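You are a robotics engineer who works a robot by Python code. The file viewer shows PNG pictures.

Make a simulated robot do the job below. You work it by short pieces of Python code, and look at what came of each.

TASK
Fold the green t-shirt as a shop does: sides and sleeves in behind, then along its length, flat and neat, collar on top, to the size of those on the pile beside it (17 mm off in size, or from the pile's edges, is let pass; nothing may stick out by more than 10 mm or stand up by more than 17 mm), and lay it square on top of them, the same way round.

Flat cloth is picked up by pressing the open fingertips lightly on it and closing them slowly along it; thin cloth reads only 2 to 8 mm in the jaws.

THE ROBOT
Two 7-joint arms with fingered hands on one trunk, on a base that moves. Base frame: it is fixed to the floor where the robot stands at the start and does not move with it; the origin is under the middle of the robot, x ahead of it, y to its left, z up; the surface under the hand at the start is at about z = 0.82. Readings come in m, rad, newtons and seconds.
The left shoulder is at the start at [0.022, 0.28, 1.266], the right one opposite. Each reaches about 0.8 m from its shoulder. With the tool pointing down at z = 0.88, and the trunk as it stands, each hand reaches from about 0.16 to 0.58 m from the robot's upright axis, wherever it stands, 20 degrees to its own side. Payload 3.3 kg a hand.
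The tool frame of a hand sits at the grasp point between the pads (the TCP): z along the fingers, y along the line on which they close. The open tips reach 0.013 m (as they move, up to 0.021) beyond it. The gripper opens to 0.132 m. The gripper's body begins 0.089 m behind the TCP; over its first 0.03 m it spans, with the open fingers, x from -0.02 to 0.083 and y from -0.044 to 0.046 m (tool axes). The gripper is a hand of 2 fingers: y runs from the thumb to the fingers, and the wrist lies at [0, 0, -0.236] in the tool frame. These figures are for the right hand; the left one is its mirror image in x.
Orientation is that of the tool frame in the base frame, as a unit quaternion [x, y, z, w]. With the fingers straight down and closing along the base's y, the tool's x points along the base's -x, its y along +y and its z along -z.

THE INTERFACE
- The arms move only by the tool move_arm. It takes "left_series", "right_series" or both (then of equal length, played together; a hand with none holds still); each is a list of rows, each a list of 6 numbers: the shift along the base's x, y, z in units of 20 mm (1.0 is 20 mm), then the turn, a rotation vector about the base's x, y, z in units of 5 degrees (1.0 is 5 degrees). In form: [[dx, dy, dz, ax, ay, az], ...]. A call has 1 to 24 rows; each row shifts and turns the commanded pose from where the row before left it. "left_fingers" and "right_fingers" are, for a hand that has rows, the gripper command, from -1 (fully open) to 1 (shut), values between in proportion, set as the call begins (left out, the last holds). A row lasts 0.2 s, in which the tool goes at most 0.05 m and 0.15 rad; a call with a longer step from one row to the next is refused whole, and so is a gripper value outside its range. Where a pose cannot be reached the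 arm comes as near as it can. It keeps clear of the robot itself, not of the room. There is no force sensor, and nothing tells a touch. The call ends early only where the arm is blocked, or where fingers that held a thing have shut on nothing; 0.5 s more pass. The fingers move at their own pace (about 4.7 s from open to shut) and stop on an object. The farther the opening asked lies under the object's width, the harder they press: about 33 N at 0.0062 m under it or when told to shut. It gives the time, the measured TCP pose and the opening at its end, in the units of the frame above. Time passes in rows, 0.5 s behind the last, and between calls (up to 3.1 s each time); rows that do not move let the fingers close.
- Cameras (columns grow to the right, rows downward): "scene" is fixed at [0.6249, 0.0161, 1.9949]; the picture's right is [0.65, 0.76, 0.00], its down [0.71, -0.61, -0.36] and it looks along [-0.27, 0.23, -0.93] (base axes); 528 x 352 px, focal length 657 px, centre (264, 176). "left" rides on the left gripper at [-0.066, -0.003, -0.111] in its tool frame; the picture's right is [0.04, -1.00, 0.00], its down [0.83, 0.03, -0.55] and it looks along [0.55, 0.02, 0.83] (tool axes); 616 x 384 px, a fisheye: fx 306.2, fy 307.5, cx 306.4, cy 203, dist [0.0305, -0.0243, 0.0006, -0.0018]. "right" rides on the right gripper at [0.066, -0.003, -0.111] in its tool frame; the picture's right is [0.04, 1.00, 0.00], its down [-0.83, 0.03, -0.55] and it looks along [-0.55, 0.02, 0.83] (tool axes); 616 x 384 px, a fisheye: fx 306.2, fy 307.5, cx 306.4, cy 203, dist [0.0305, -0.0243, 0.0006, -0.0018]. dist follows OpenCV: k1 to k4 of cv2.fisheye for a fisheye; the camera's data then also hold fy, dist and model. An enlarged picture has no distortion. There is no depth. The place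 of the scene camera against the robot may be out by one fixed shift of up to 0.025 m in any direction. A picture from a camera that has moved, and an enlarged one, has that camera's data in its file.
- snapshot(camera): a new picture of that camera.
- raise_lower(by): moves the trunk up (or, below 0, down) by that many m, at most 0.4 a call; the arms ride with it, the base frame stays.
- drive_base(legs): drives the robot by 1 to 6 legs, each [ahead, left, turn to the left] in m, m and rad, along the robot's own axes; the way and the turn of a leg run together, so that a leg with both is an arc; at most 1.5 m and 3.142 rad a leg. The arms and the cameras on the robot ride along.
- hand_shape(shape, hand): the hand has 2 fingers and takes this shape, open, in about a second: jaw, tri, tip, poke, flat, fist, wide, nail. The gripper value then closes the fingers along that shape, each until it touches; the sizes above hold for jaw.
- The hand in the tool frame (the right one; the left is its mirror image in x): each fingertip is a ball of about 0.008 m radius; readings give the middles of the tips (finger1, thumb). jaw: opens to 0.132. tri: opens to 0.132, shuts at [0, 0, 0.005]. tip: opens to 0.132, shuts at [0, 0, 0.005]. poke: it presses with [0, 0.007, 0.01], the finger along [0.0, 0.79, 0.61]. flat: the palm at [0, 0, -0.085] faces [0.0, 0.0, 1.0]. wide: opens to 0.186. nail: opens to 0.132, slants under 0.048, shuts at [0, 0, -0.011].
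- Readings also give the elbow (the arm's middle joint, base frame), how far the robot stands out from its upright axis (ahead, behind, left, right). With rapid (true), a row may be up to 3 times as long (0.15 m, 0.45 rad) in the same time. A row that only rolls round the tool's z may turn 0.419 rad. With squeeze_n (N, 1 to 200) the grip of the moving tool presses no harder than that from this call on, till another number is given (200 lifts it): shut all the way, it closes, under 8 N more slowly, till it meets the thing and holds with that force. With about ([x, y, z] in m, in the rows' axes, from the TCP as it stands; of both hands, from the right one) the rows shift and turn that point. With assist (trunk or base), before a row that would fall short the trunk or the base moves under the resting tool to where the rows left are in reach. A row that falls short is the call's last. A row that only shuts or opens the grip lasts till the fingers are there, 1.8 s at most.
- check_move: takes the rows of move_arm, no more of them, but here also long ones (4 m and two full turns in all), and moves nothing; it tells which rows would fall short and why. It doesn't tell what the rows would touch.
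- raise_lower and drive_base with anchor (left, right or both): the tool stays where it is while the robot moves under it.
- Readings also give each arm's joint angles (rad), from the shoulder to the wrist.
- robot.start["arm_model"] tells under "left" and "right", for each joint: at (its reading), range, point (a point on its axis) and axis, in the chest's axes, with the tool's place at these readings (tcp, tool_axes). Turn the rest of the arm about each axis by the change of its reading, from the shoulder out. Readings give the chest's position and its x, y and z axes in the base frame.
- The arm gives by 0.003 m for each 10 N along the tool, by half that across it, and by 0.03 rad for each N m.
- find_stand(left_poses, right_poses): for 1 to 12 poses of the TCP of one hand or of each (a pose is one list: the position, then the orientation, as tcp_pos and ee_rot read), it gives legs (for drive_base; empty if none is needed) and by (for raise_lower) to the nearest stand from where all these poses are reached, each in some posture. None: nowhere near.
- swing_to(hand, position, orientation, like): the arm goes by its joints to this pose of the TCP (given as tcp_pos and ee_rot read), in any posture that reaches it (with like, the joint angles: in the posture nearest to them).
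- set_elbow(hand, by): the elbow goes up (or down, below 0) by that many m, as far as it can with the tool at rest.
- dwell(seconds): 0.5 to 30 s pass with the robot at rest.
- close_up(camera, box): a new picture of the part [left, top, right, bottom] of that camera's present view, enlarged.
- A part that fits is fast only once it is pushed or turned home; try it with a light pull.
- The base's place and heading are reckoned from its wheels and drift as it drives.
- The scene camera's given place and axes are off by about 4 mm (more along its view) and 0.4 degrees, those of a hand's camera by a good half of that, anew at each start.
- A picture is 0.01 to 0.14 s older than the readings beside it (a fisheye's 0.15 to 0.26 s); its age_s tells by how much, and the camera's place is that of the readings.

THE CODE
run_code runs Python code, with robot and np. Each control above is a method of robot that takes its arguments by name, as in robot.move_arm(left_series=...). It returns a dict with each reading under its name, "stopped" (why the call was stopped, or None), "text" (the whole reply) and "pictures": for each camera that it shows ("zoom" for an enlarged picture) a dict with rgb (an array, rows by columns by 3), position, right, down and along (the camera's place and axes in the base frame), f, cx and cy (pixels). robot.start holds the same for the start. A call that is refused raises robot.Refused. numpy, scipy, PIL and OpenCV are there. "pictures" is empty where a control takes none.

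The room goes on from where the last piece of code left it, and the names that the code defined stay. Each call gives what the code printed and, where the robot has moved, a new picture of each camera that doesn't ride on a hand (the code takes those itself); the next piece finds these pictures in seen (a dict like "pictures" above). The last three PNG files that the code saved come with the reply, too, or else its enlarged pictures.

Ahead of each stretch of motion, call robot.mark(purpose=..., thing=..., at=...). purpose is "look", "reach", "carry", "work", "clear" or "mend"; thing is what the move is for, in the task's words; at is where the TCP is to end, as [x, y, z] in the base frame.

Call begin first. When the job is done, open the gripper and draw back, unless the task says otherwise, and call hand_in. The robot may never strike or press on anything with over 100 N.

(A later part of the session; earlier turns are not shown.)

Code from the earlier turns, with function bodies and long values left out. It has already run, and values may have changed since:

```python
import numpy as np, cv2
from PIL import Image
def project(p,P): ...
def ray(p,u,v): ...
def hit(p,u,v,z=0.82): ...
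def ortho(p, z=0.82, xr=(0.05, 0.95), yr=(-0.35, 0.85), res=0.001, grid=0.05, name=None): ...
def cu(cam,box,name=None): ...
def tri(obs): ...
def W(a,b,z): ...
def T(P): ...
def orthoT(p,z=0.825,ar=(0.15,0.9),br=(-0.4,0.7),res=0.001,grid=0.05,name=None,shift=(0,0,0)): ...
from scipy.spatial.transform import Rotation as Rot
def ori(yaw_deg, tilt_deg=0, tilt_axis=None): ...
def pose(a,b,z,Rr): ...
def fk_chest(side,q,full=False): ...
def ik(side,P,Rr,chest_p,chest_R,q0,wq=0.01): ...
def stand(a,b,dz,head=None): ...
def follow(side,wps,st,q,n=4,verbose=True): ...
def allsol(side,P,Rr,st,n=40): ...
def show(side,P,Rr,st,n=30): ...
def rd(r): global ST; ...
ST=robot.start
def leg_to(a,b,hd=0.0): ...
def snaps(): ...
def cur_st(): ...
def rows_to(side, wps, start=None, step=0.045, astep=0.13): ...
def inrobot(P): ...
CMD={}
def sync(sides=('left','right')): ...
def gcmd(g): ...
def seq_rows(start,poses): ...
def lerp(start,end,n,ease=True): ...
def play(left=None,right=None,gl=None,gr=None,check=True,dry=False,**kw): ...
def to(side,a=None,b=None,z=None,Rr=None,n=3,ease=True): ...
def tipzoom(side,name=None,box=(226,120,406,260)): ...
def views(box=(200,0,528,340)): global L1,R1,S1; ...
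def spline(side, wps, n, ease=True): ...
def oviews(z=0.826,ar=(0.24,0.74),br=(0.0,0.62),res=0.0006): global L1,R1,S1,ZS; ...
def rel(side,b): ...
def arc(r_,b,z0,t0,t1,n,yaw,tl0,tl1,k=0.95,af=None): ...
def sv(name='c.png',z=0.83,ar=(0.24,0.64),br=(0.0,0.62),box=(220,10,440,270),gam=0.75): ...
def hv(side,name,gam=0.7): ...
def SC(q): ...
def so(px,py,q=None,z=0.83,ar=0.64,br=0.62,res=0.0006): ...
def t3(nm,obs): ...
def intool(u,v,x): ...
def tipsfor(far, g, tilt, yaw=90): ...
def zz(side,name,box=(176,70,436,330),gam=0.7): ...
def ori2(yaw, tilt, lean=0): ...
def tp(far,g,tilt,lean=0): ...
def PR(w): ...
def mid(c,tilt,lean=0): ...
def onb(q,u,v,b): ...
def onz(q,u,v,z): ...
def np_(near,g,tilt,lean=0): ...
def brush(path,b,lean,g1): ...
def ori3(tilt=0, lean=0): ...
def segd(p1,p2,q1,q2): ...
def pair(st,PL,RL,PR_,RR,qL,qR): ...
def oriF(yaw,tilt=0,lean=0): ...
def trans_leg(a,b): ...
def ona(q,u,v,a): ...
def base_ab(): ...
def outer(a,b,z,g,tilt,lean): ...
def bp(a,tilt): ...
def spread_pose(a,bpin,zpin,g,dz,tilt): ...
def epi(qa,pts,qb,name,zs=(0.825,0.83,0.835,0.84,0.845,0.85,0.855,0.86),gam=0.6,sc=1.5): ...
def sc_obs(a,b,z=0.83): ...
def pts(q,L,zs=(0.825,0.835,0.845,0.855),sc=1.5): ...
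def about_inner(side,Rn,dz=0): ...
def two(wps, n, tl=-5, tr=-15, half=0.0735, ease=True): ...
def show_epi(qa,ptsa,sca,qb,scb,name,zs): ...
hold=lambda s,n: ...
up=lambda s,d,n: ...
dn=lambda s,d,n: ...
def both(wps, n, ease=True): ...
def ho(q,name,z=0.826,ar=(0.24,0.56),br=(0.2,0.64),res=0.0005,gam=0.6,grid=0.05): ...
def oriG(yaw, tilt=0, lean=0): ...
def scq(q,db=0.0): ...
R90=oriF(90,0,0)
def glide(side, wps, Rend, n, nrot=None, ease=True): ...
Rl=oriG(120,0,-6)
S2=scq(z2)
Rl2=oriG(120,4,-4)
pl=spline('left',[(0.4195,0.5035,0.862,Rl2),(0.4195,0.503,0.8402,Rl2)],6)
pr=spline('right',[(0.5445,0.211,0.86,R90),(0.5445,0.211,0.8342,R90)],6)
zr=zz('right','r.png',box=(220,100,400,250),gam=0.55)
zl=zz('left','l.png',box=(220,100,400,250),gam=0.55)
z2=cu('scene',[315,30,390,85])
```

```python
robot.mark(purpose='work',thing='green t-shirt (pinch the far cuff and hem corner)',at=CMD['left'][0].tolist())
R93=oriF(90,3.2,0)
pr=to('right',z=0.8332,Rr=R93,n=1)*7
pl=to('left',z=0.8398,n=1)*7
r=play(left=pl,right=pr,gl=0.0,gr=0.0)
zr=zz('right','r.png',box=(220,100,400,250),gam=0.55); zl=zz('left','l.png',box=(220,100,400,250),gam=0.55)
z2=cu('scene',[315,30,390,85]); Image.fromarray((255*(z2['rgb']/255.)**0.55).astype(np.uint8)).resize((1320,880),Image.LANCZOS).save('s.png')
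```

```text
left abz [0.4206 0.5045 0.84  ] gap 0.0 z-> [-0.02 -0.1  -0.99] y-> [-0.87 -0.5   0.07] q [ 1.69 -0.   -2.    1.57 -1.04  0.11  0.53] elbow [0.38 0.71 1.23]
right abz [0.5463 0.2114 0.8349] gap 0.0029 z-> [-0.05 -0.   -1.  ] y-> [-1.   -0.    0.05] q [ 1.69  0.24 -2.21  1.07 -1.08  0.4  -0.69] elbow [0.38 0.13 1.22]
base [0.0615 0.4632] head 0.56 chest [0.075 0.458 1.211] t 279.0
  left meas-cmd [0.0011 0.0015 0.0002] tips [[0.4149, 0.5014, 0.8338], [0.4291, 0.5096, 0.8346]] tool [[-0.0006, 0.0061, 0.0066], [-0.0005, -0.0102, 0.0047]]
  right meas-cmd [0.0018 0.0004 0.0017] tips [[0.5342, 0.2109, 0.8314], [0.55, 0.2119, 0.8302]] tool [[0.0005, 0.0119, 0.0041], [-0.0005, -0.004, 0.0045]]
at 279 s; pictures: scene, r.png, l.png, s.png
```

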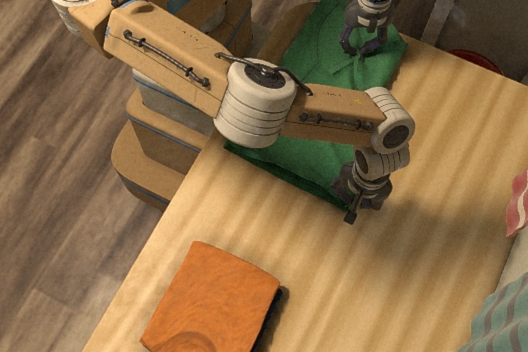

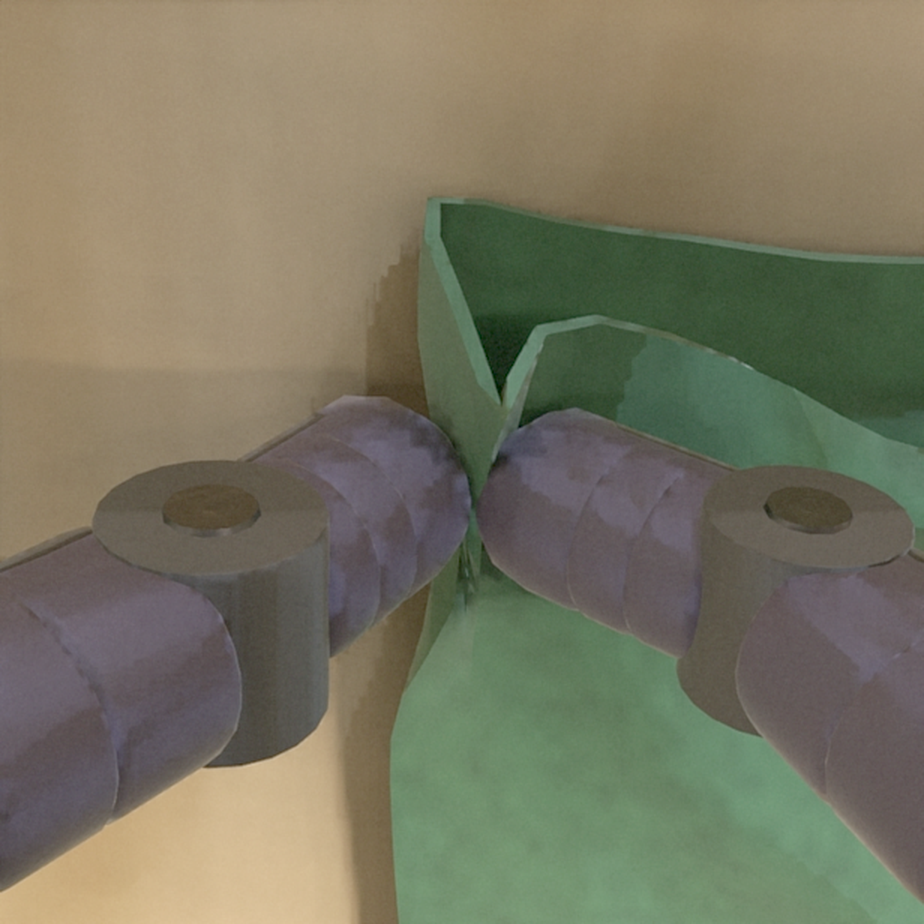

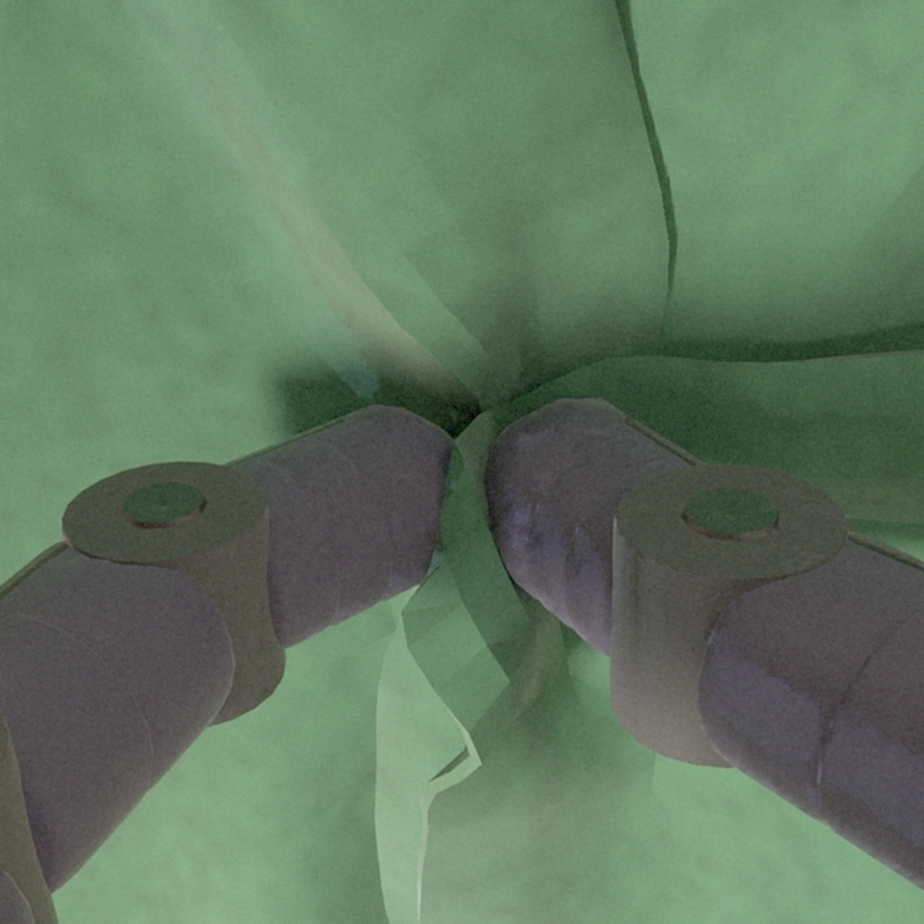

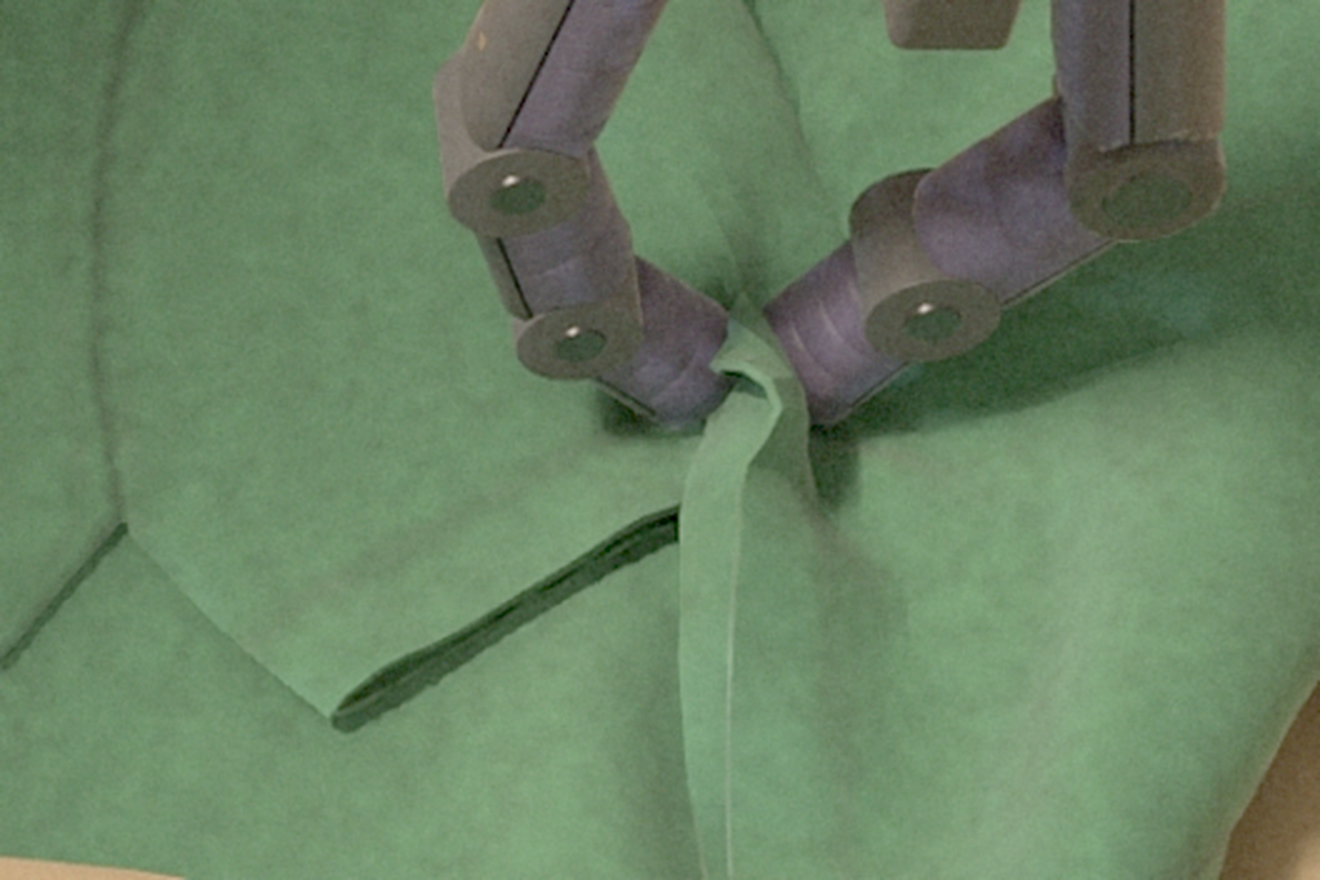

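```python
robot.mark(purpose='work',thing='green t-shirt (fold the far side and sleeve in)',at=W(0.343,0.526,0.843).tolist())
pl=spline('left',[(0.419,0.504,0.854,Rl2),(0.412,0.505,0.866,Rl2)],5)
pr=spline('right',[(0.543,0.211,0.85,R93),(0.53,0.211,0.872,R93)],5)
r=play(left=pl,right=pr)
zl=zz('left','l.png',box=(190,60,430,290),gam=0.55)
z2=cu('scene',[305,20,410,100]); Image.fromarray((255*(z2['rgb']/255.)**0.55).astype(np.uint8)).resize((1320,880),Image.LANCZOS).save('s.png')
```

```text
left abz [0.4121 0.5065 0.8656] gap 0.0 z-> [-0.02 -0.1  -0.99] y-> [-0.87 -0.5   0.07] q [ 1.74  0.02 -1.97  1.66 -1.06  0.13  0.59] elbow [0.38 0.72 1.25]
right abz [0.5301 0.2109 0.872 ] gap 0.0026 z-> [-0.05  0.   -1.  ] y-> [-1.   -0.    0.05] q [ 1.77  0.32 -2.15  1.25 -1.15  0.36 -0.62] elbow [0.37 0.11 1.25]
base [0.0615 0.4632] head 0.56 chest [0.075 0.458 1.215] t 280.7
  left meas-cmd [ 0.0001  0.0015 -0.0004] tips [[0.4064, 0.5033, 0.8594], [0.4206, 0.5115, 0.8602]] tool [[-0.0006, 0.0061, 0.0066], [-0.0005, -0.0102, 0.0047]]
  right meas-cmd [ 0.0001 -0.0001  0.    ] tips [[0.518, 0.2104, 0.8685], [0.5338, 0.2114, 0.8673]] tool [[0.0005, 0.0119, 0.0041], [-0.0005, -0.004, 0.0045]]
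at 281 s; pictures: scene, l.png, s.png
```

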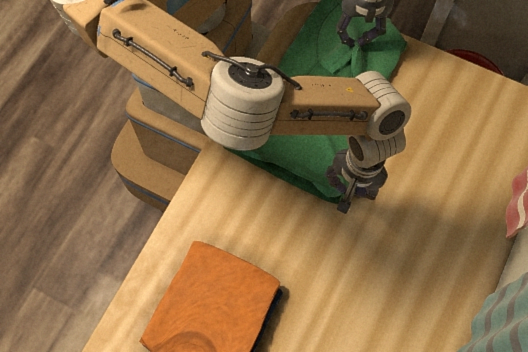

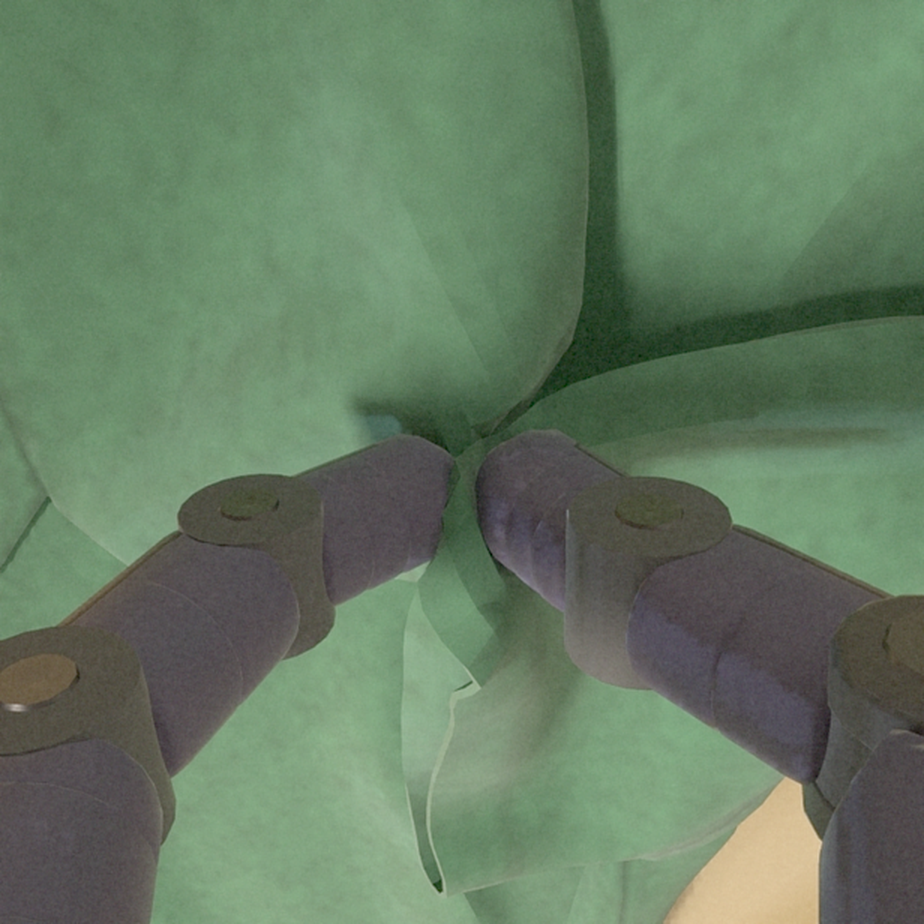

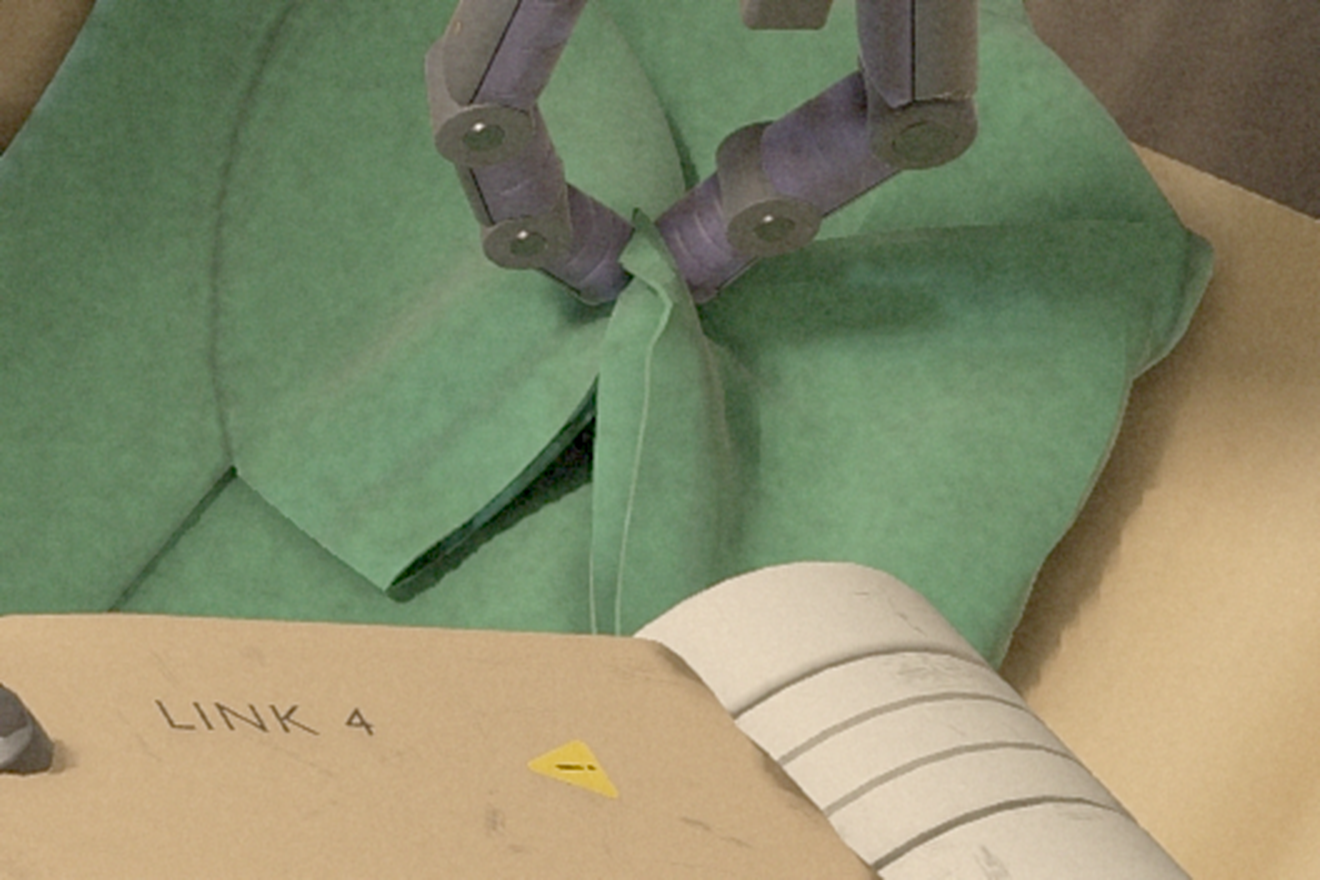

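```python
robot.mark(purpose='mend',thing='green t-shirt (set the near sleeve down again)',at=W(0.438,0.502,0.843).tolist())
pl=spline('left',[(0.428,0.503,0.856,Rl2),(0.438,0.502,0.843,Rl2)],6)
r=play(left=pl)
pl=to('left',a=0.4325,b=0.499,z=0.8465,n=6,ease=False)
r=play(left=pl,gl=0.026)
zl=zz('left','l.png',box=(190,60,430,290),gam=0.55); ql=hv('left','l2.png')
z2=cu('scene',[305,20,410,100]); Image.fromarray((255*(z2['rgb']/255.)**0.55).astype(np.uint8)).resize((1320,880),Image.LANCZOS).save('s.png')
```

```text
left abz [0.4383 0.5028 0.8429] gap 0.0 z-> [-0.03 -0.1  -0.99] y-> [-0.87 -0.5   0.07] q [ 1.69 -0.02 -2.02  1.48 -1.03  0.17  0.47] elbow [0.38 0.71 1.23]
right abz [0.5303 0.2107 0.872 ] gap 0.0026 z-> [-0.05  0.   -1.  ] y-> [-1.   -0.    0.05] q [ 1.78  0.32 -2.15  1.25 -1.15  0.37 -0.62] elbow [0.37 0.11 1.25]
base [0.0615 0.4632] head 0.56 chest [0.075 0.458 1.214] t 282.8
  left meas-cmd [ 0.0003  0.0008 -0.0001] tips [[0.4325, 0.4997, 0.8367], [0.4467, 0.5078, 0.8375]] tool [[-0.0006, 0.0061, 0.0066], [-0.0005, -0.0102, 0.0047]]
left abz [0.4331 0.5    0.8463] gap 0.0238 z-> [-0.02 -0.1  -0.99] y-> [-0.87 -0.5   0.07] q [ 1.7  -0.03 -2.01  1.5  -1.04  0.16  0.5 ] elbow [0.38 0.71 1.23]
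right abz [0.5303 0.2107 0.872 ] gap 0.0026 z-> [-0.05  0.   -1.  ] y-> [-1.   -0.    0.05] q [ 1.78  0.32 -2.15  1.25 -1.15  0.37 -0.62] elbow [0.37 0.11 1.25]
base [0.0615 0.4632] head 0.56 chest [0.075 0.458 1.214] t 284.7
  left meas-cmd [ 0.0006  0.001  -0.0002] tips [[0.4178, 0.4902, 0.8427], [0.4502, 0.5092, 0.8412]] tool [[0.0006, 0.0179, 0.0049], [0.0003, -0.0197, 0.0038]]
at 285 s; pictures: scene, l.png, l2.png, s.png
```

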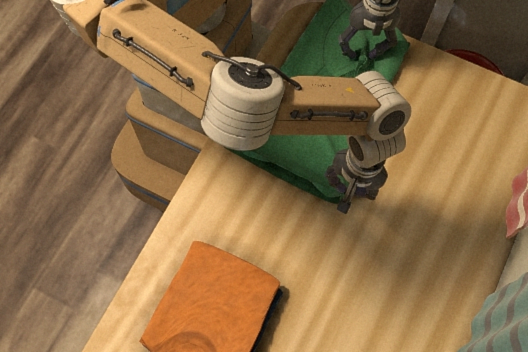

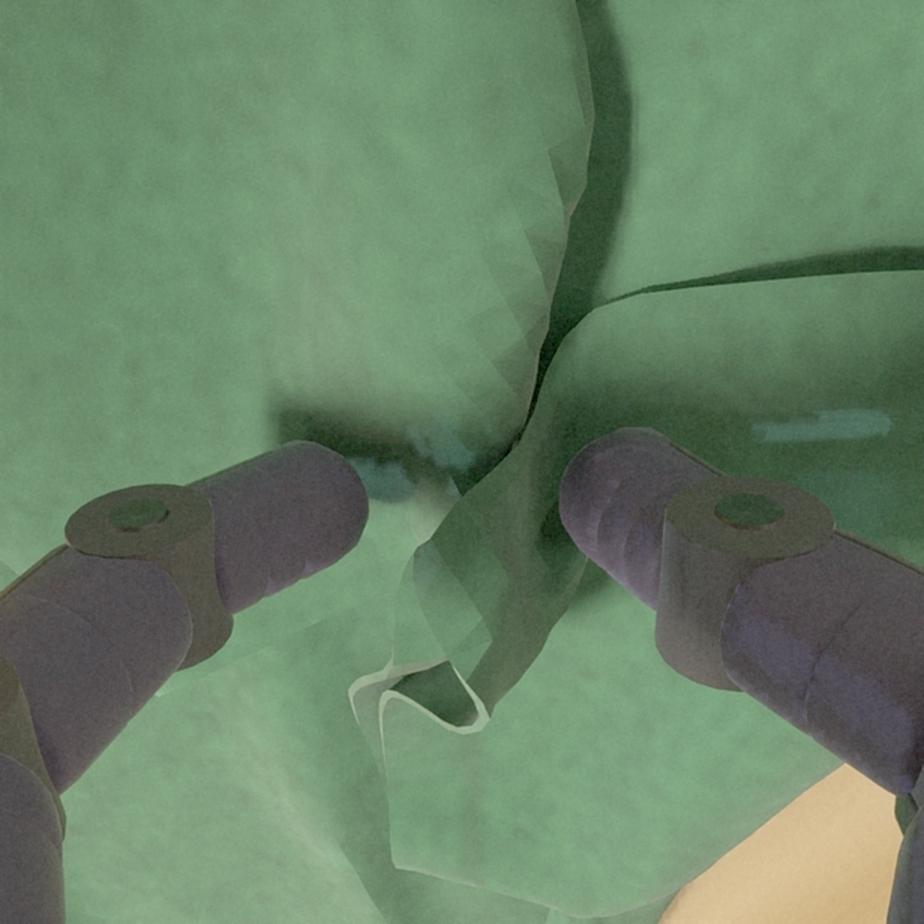

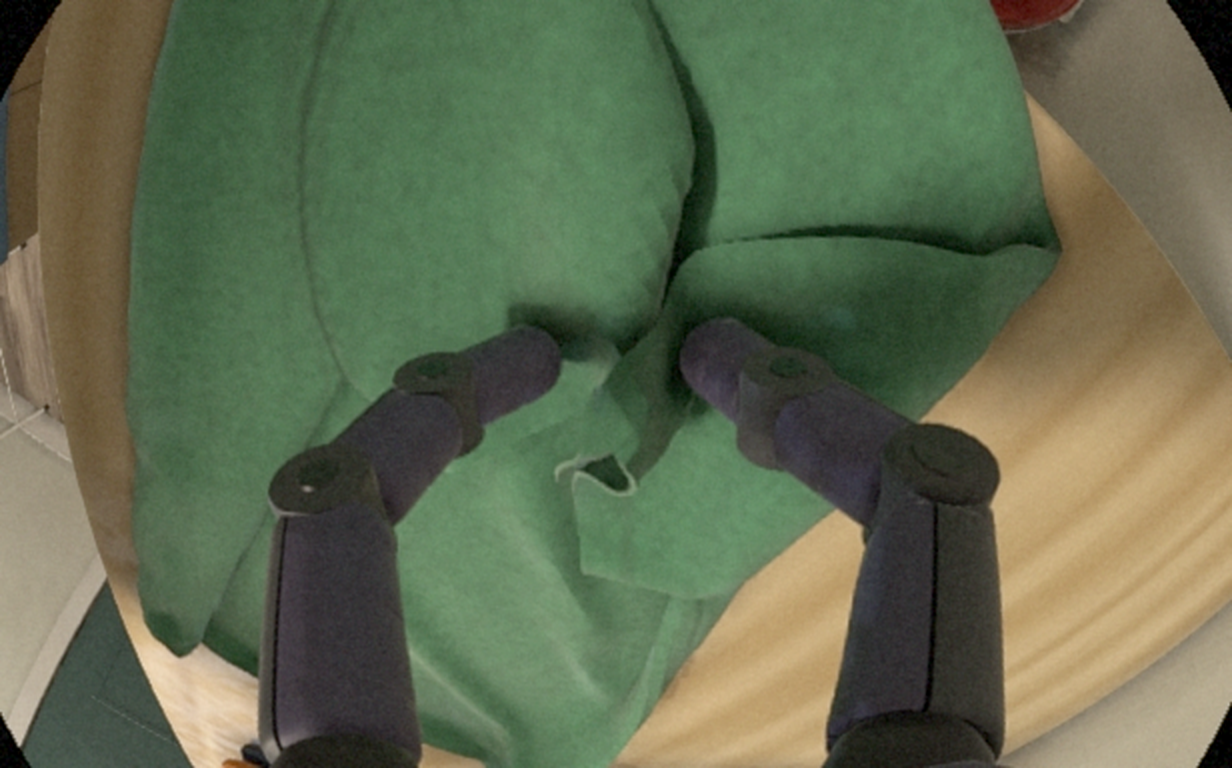

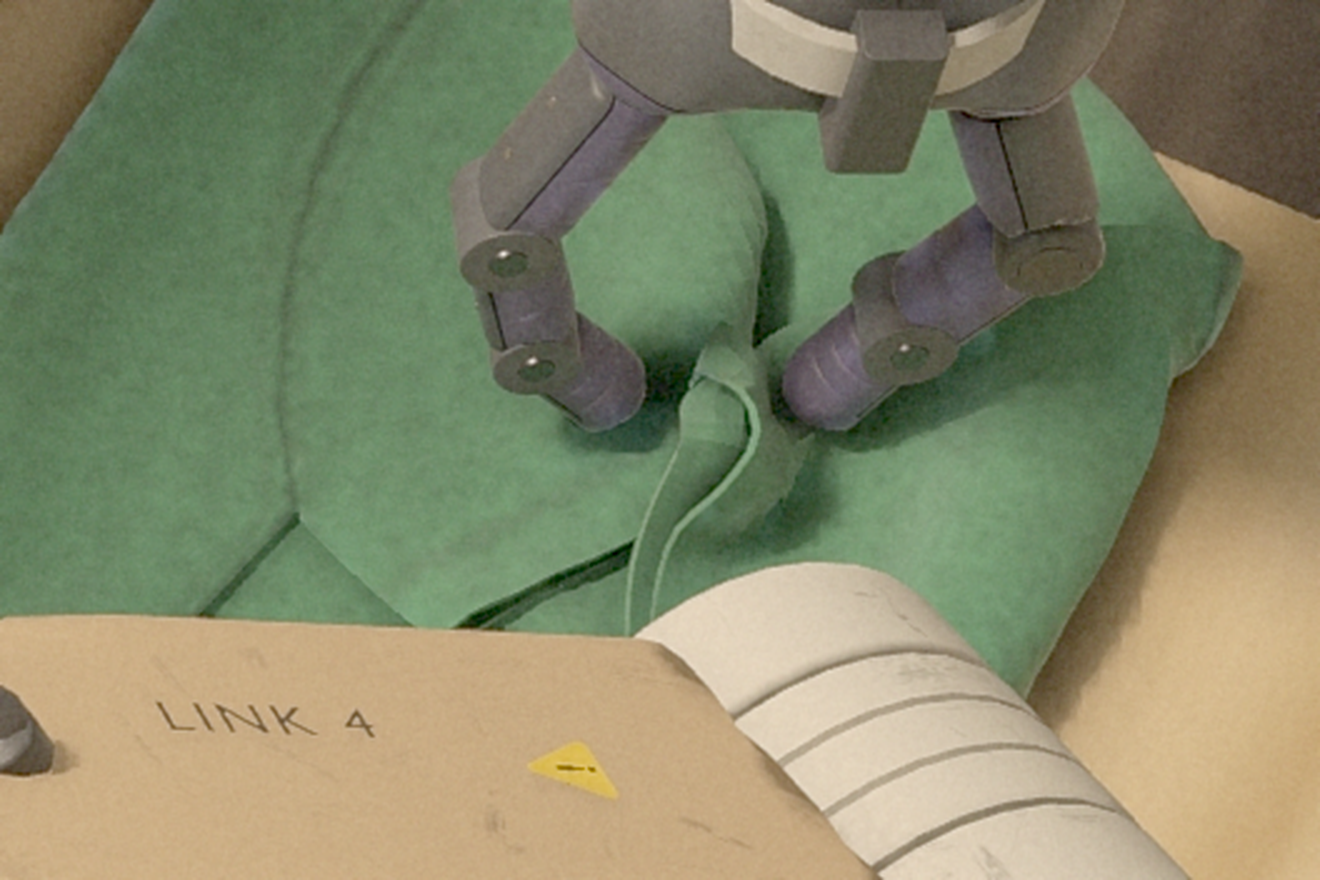

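```python
S2=scq(z2)
t3('rim top',[(zl,450/1.5,662/1.5),(S2,712/2.5,377/2.5)])
t3('rim outer',[(zl,488/1.5,718/1.5),(S2,757/2.5,425/2.5)])
t3('rim inner',[(zl,390/1.5,665/1.5),(S2,683/2.5,408/2.5)])
t3('crest',[(zl,415/1.5,552/1.5),(S2,702/2.5,347/2.5)])
epi(zl,[(450,662),(488,718),(350,692),(415,552),(462,497),(385,697)],S2,'s.png',zs=(0.83,0.835,0.84,0.845,0.85,0.855,0.86),gam=0.55,sc=1.5)
im=np.array(Image.fromarray((255*(z2['rgb']/255.)**0.55).astype(np.uint8)).resize((1320,880),Image.LANCZOS))
cols=[(255,0,0),(255,255,0),(0,255,255),(255,0,255),(255,255,255),(255,128,0)]
for i,(u,v) in enumerate([(450,662),(488,718),(350,692),(415,552),(462,497),(385,697)]):
    for z in (0.83,0.835,0.84,0.845,0.85,0.855,0.86):
        uv=project(S2,np.array([hit(zl,u/1.5,v/1.5,z)]))[0]*2.5; cv2.circle(im,(int(uv[0]),int(uv[1])),4 if z==0.85 else 2,cols[i],-1)
Image.fromarray(im[200:680,450:1000]).resize((1100,960),Image.LANCZOS).save('s.png')
for t in ST['left_fingertips']:
    print(project(S2,np.array([np.array(ST['left_tcp_pos'])+Rot.from_quat(ST['left_ee_rot']).apply(t)]))[0]*2.5)
```

```text
rim top [0.4356 0.4923 0.8614] [0.0024 0.0024]
rim outer [0.4455 0.4865 0.8611] [0.001 0.001]
rim inner [0.432  0.4856 0.858 ] [0.0011 0.0011]
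crest [0.4285 0.5006 0.8548] [0.0003 0.0003]
0 [(0.83, [0.45, 0.466]), (0.84, [0.446, 0.475]), (0.85, [0.442, 0.483]), (0.86, [0.438, 0.492])]
1 [(0.83, [0.461, 0.459]), (0.84, [0.456, 0.468]), (0.85, [0.452, 0.477]), (0.86, [0.447, 0.486])]
2 [(0.83, [0.438, 0.452]), (0.84, [0.436, 0.462]), (0.85, [0.433, 0.471]), (0.86, [0.43, 0.481])]
3 [(0.83, [0.435, 0.483]), (0.84, [0.433, 0.49]), (0.85, [0.43, 0.497]), (0.86, [0.427, 0.504])]
4 [(0.83, [0.436, 0.495]), (0.84, [0.434, 0.501]), (0.85, [0.431, 0.507]), (0.86, [0.429, 0.513])]
5 [(0.83, [0.444, 0.454]), (0.84, [0.441, 0.463]), (0.85, [0.437, 0.473]), (0.86, [0.434, 0.482])]
[617.901474   403.70792539]
[820.04928991 397.96140407]
at 285 s; pictures: s.png
```

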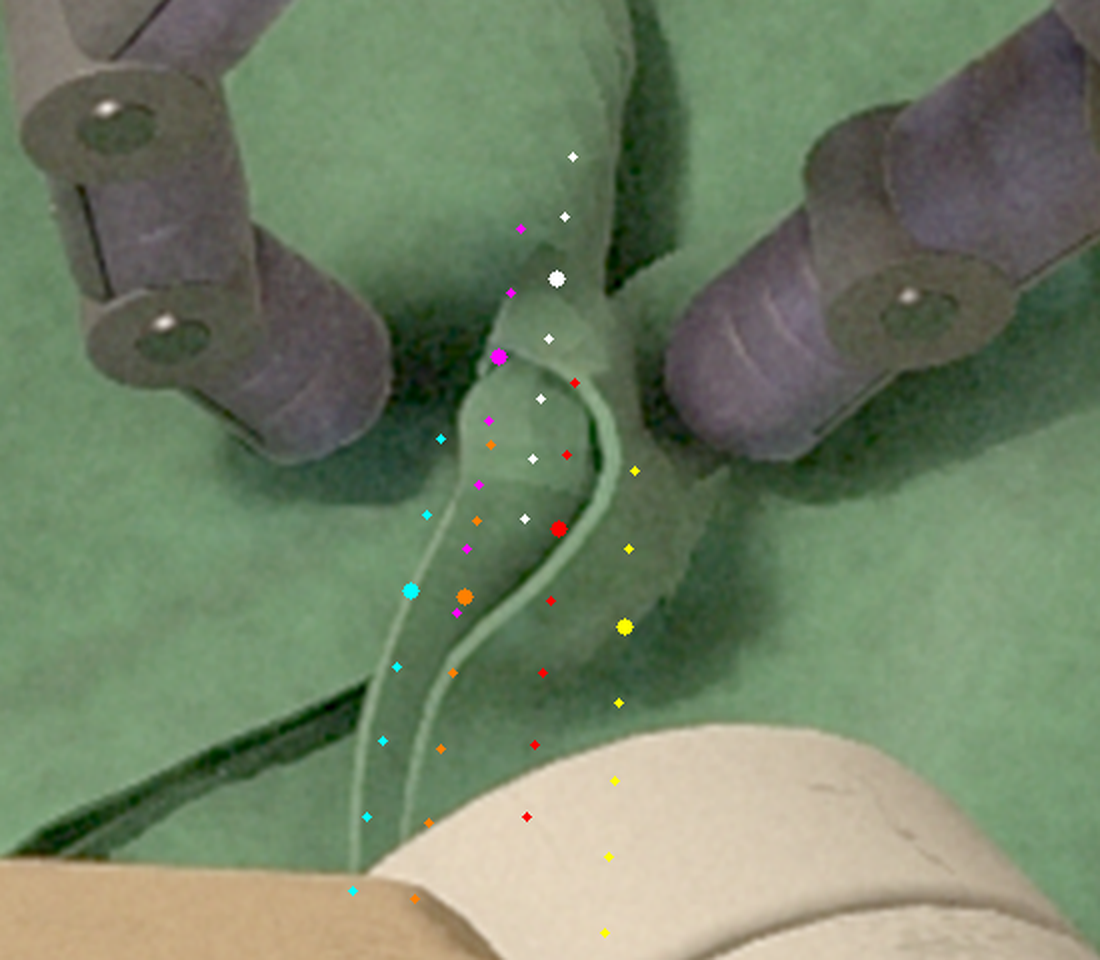

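```python
robot.mark(purpose='work',thing='green t-shirt (fold the far side and sleeve in)',at=W(0.343,0.526,0.843).tolist())
Rl3=oriG(118,1,-4)
r=play(left=to('left',a=0.4375,b=0.4925,z=0.8532,Rr=Rl3,n=3))
r=play(left=hold('left',6),gl=0.0)
zl=zz('left','l0.png',box=(190,60,430,290),gam=0.55)
pl=spline('left',[(0.43,0.496,0.868,Rl3),(0.405,0.504,0.876,Rl3)],6)
pr=spline('right',[(0.51,0.211,0.889,R93),(0.485,0.211,0.897,R93)],6)
r=play(left=pl,right=pr)
ql=hv('left','l.png'); qr=hv('right','r.png')
```

```text
left abz [0.4375 0.4935 0.8528] gap 0.0259 z-> [ 0.02 -0.07 -1.  ] y-> [-0.88 -0.47  0.02] q [ 1.72 -0.07 -2.01  1.5  -1.06  0.14  0.5 ] elbow [0.38 0.7  1.24]
right abz [0.5303 0.2107 0.872 ] gap 0.0026 z-> [-0.05  0.   -1.  ] y-> [-1.   -0.    0.05] q [ 1.78  0.32 -2.15  1.25 -1.15  0.37 -0.62] elbow [0.37 0.11 1.25]
base [0.0615 0.4632] head 0.56 chest [0.075 0.458 1.214] t 286.1
  left meas-cmd [-0.      0.001  -0.0004] tips [[0.4201, 0.4837, 0.8484], [0.4574, 0.5038, 0.8481]] tool [[0.0002, 0.0199, 0.0048], [-0.0001, -0.0225, 0.0043]]
left abz [0.4376 0.4936 0.8527] gap 0.0 z-> [ 0.02 -0.07 -1.  ] y-> [-0.88 -0.47  0.02] q [ 1.72 -0.07 -2.01  1.5  -1.06  0.14  0.5 ] elbow [0.38 0.7  1.24]
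right abz [0.5303 0.2107 0.872 ] gap 0.0026 z-> [-0.05  0.   -1.  ] y-> [-1.   -0.    0.05] q [ 1.78  0.32 -2.15  1.25 -1.15  0.37 -0.62] elbow [0.37 0.11 1.25]
base [0.0615 0.4632] head 0.56 chest [0.075 0.458 1.214] t 288.9
  left meas-cmd [ 0.0001  0.0011 -0.0005] tips [[0.432, 0.4898, 0.8472], [0.4453, 0.4973, 0.8473]] tool [[0.0003, 0.0066, 0.0057], [-0.0001, -0.0087, 0.0052]]
left abz [0.4055 0.5048 0.8755] gap 0.0 z-> [ 0.02 -0.07 -1.  ] y-> [-0.88 -0.47  0.02] q [ 1.77  0.   -1.94  1.72 -1.11  0.09  0.63] elbow [0.38 0.71 1.26]
right abz [0.4853 0.2107 0.8968] gap 0.0026 z-> [-0.05  0.   -1.  ] y-> [-1.   -0.    0.05] q [ 1.85  0.46 -2.07  1.58 -1.21  0.27 -0.46] elbow [0.36 0.07 1.27]
base [0.0615 0.4632] head 0.56 chest [0.075 0.458 1.214] t 290.5
  left meas-cmd [ 0.0005  0.0008 -0.0005] tips [[0.3999, 0.501, 0.8699], [0.4132, 0.5086, 0.8702]] tool [[0.0003, 0.0066, 0.0057], [-0.0001, -0.0087, 0.0052]]
  right meas-cmd [ 0.0003 -0.0003 -0.0002] tips [[0.4735, 0.2113, 0.8937], [0.4891, 0.2112, 0.8921]] tool [[-0.0007, 0.0117, 0.0037], [-0.0005, -0.004, 0.0045]]
at 292 s; pictures: scene, l0.png, l.png, r.png
```

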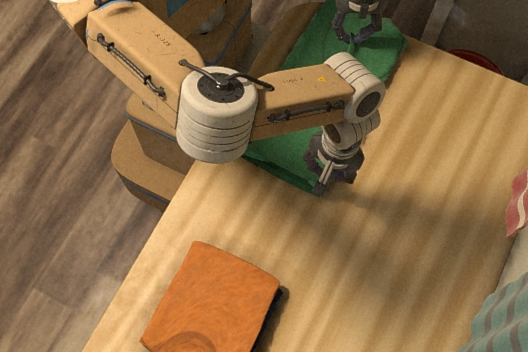

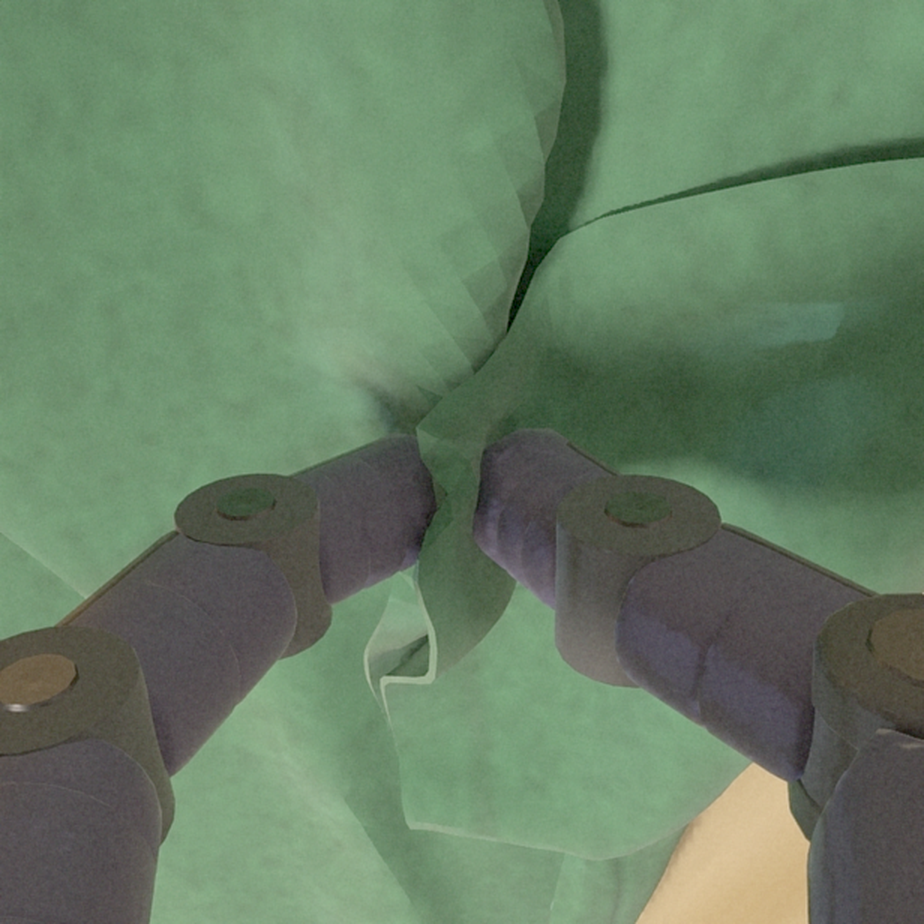

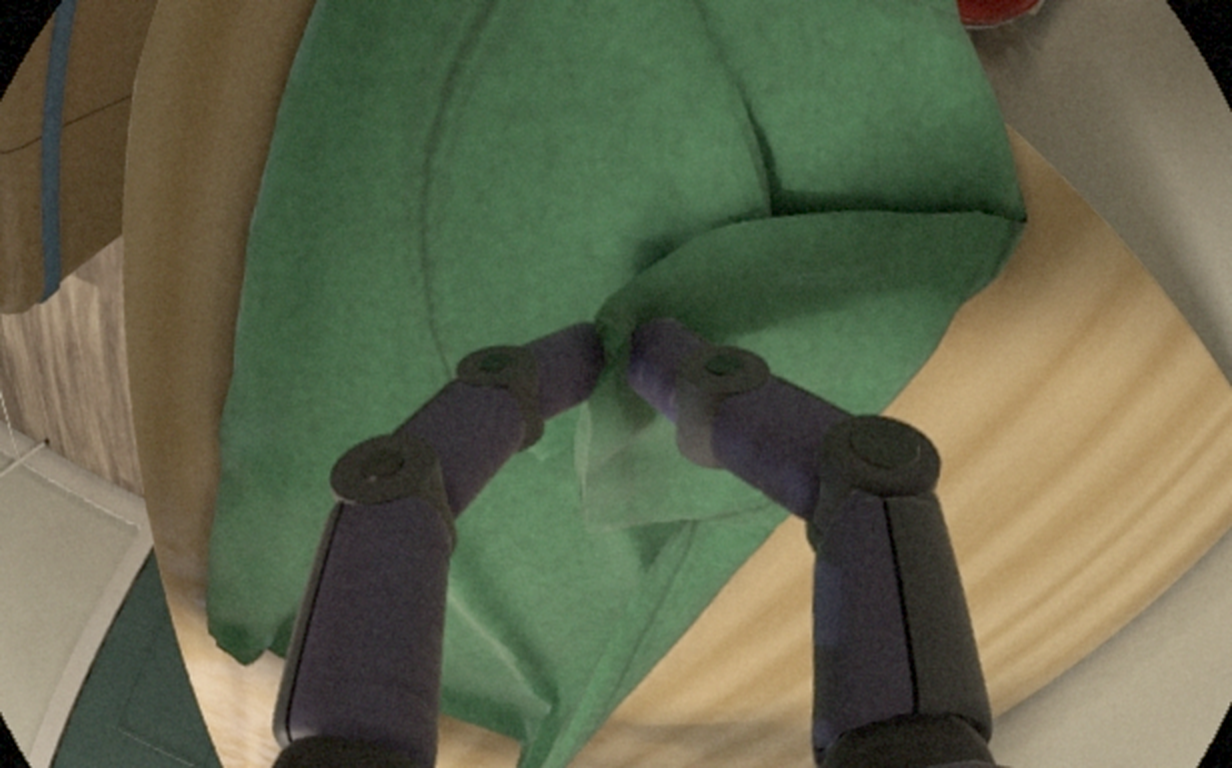

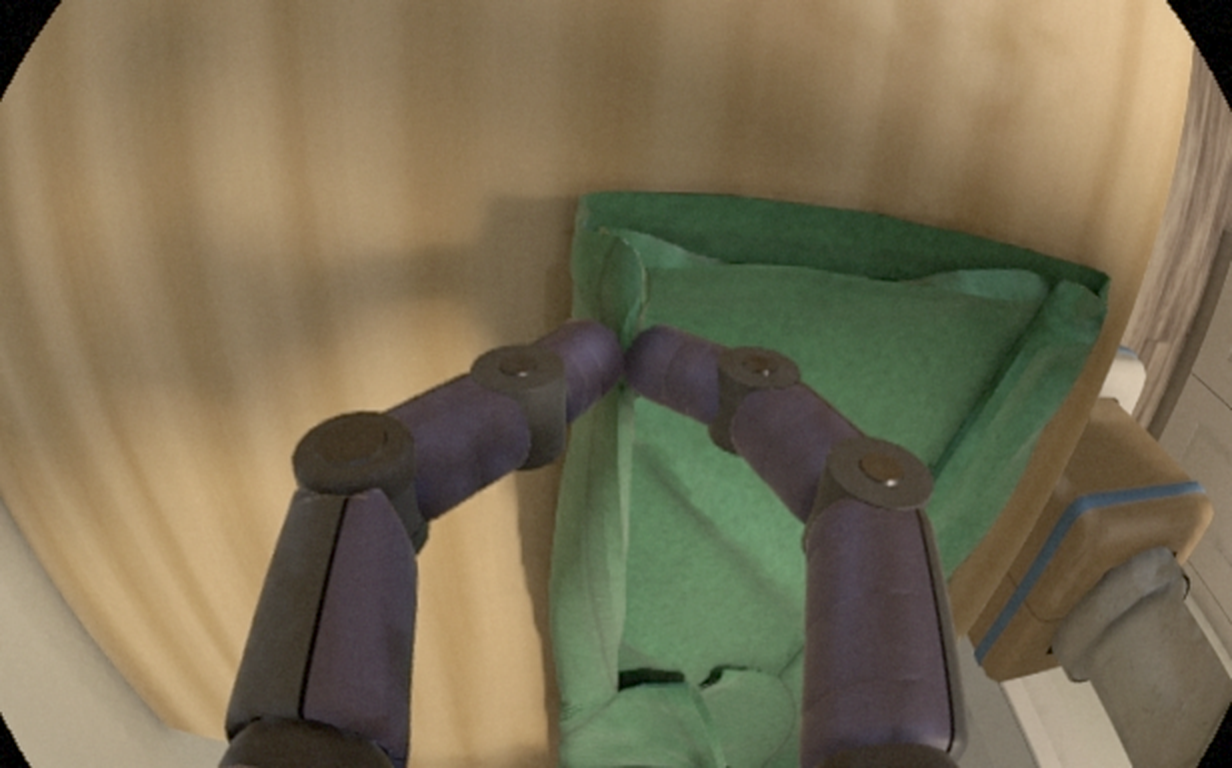

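```python
print(T(CMD['left'][0]).round(4),T(CMD['right'][0]).round(4))
ql=robot.snapshot(camera='left')['pictures']['left']; qr=robot.snapshot(camera='right')['pictures']['right']
ho(ql,'l.png',z=0.828,ar=(0.22,0.56),br=(0.3,0.66)); ho(qr,'r.png',z=0.826,ar=(0.22,0.56),br=(0.14,0.5))
qs=sv('c.png',z=0.83,ar=(0.22,0.60),br=(0.08,0.68))
```

```text
[0.405 0.504 0.876] [0.485 0.211 0.897]
at 297 s; pictures: l.png, r.png, c.png
```

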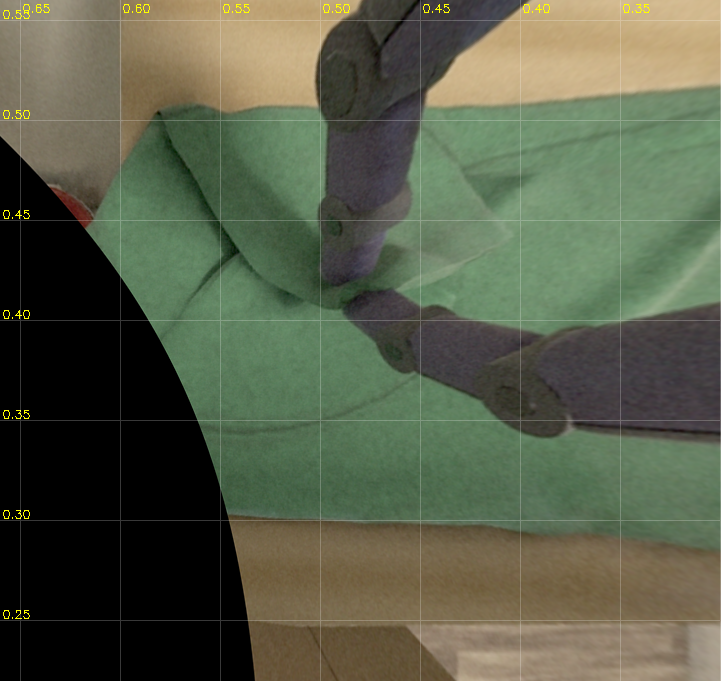

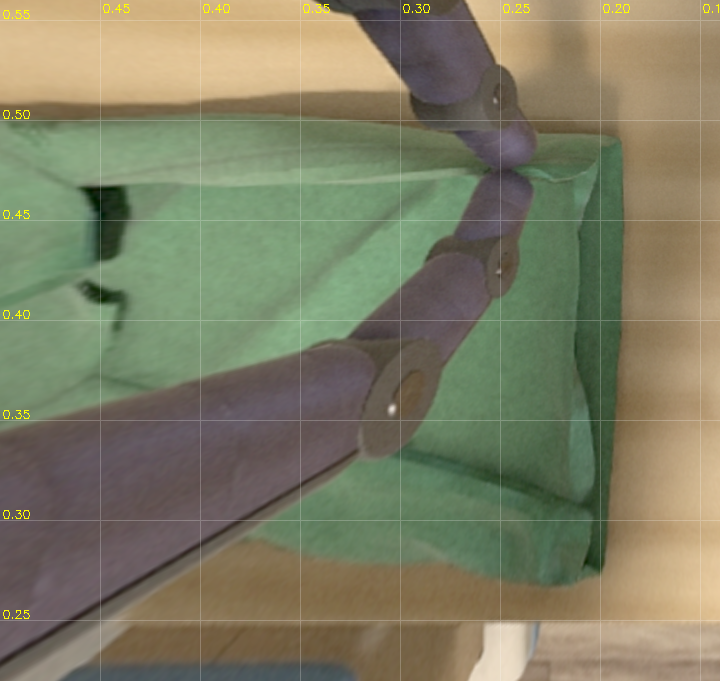

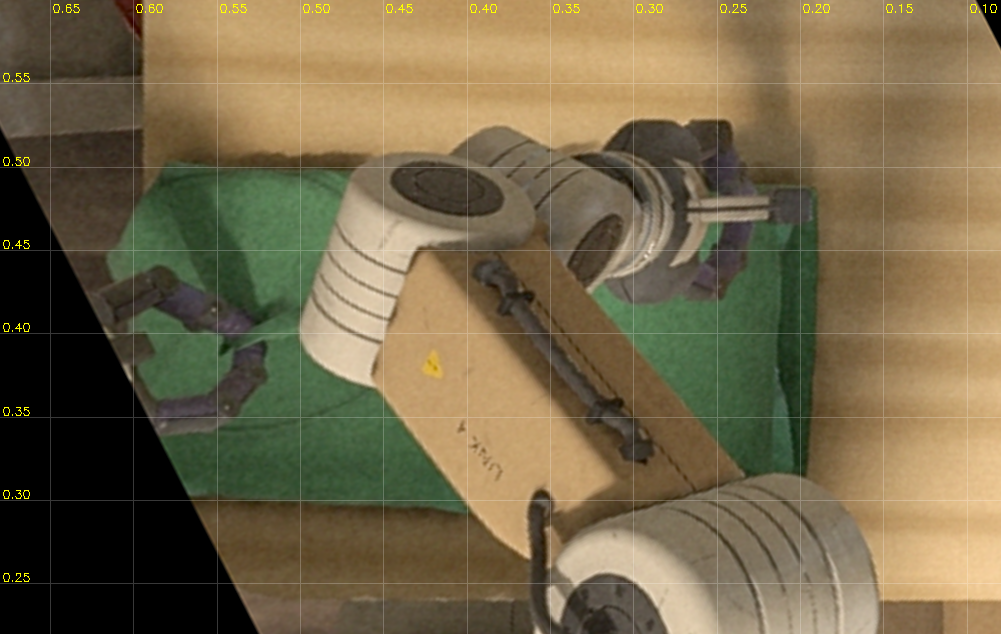

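```python
q=sv('c.png',ar=(0.22,0.62),br=(0.1,0.70))
ql=hv('left','l.png'); qr=hv('right','r.png')
```

```text
at 302 s; pictures: c.png, l.png, r.png
```

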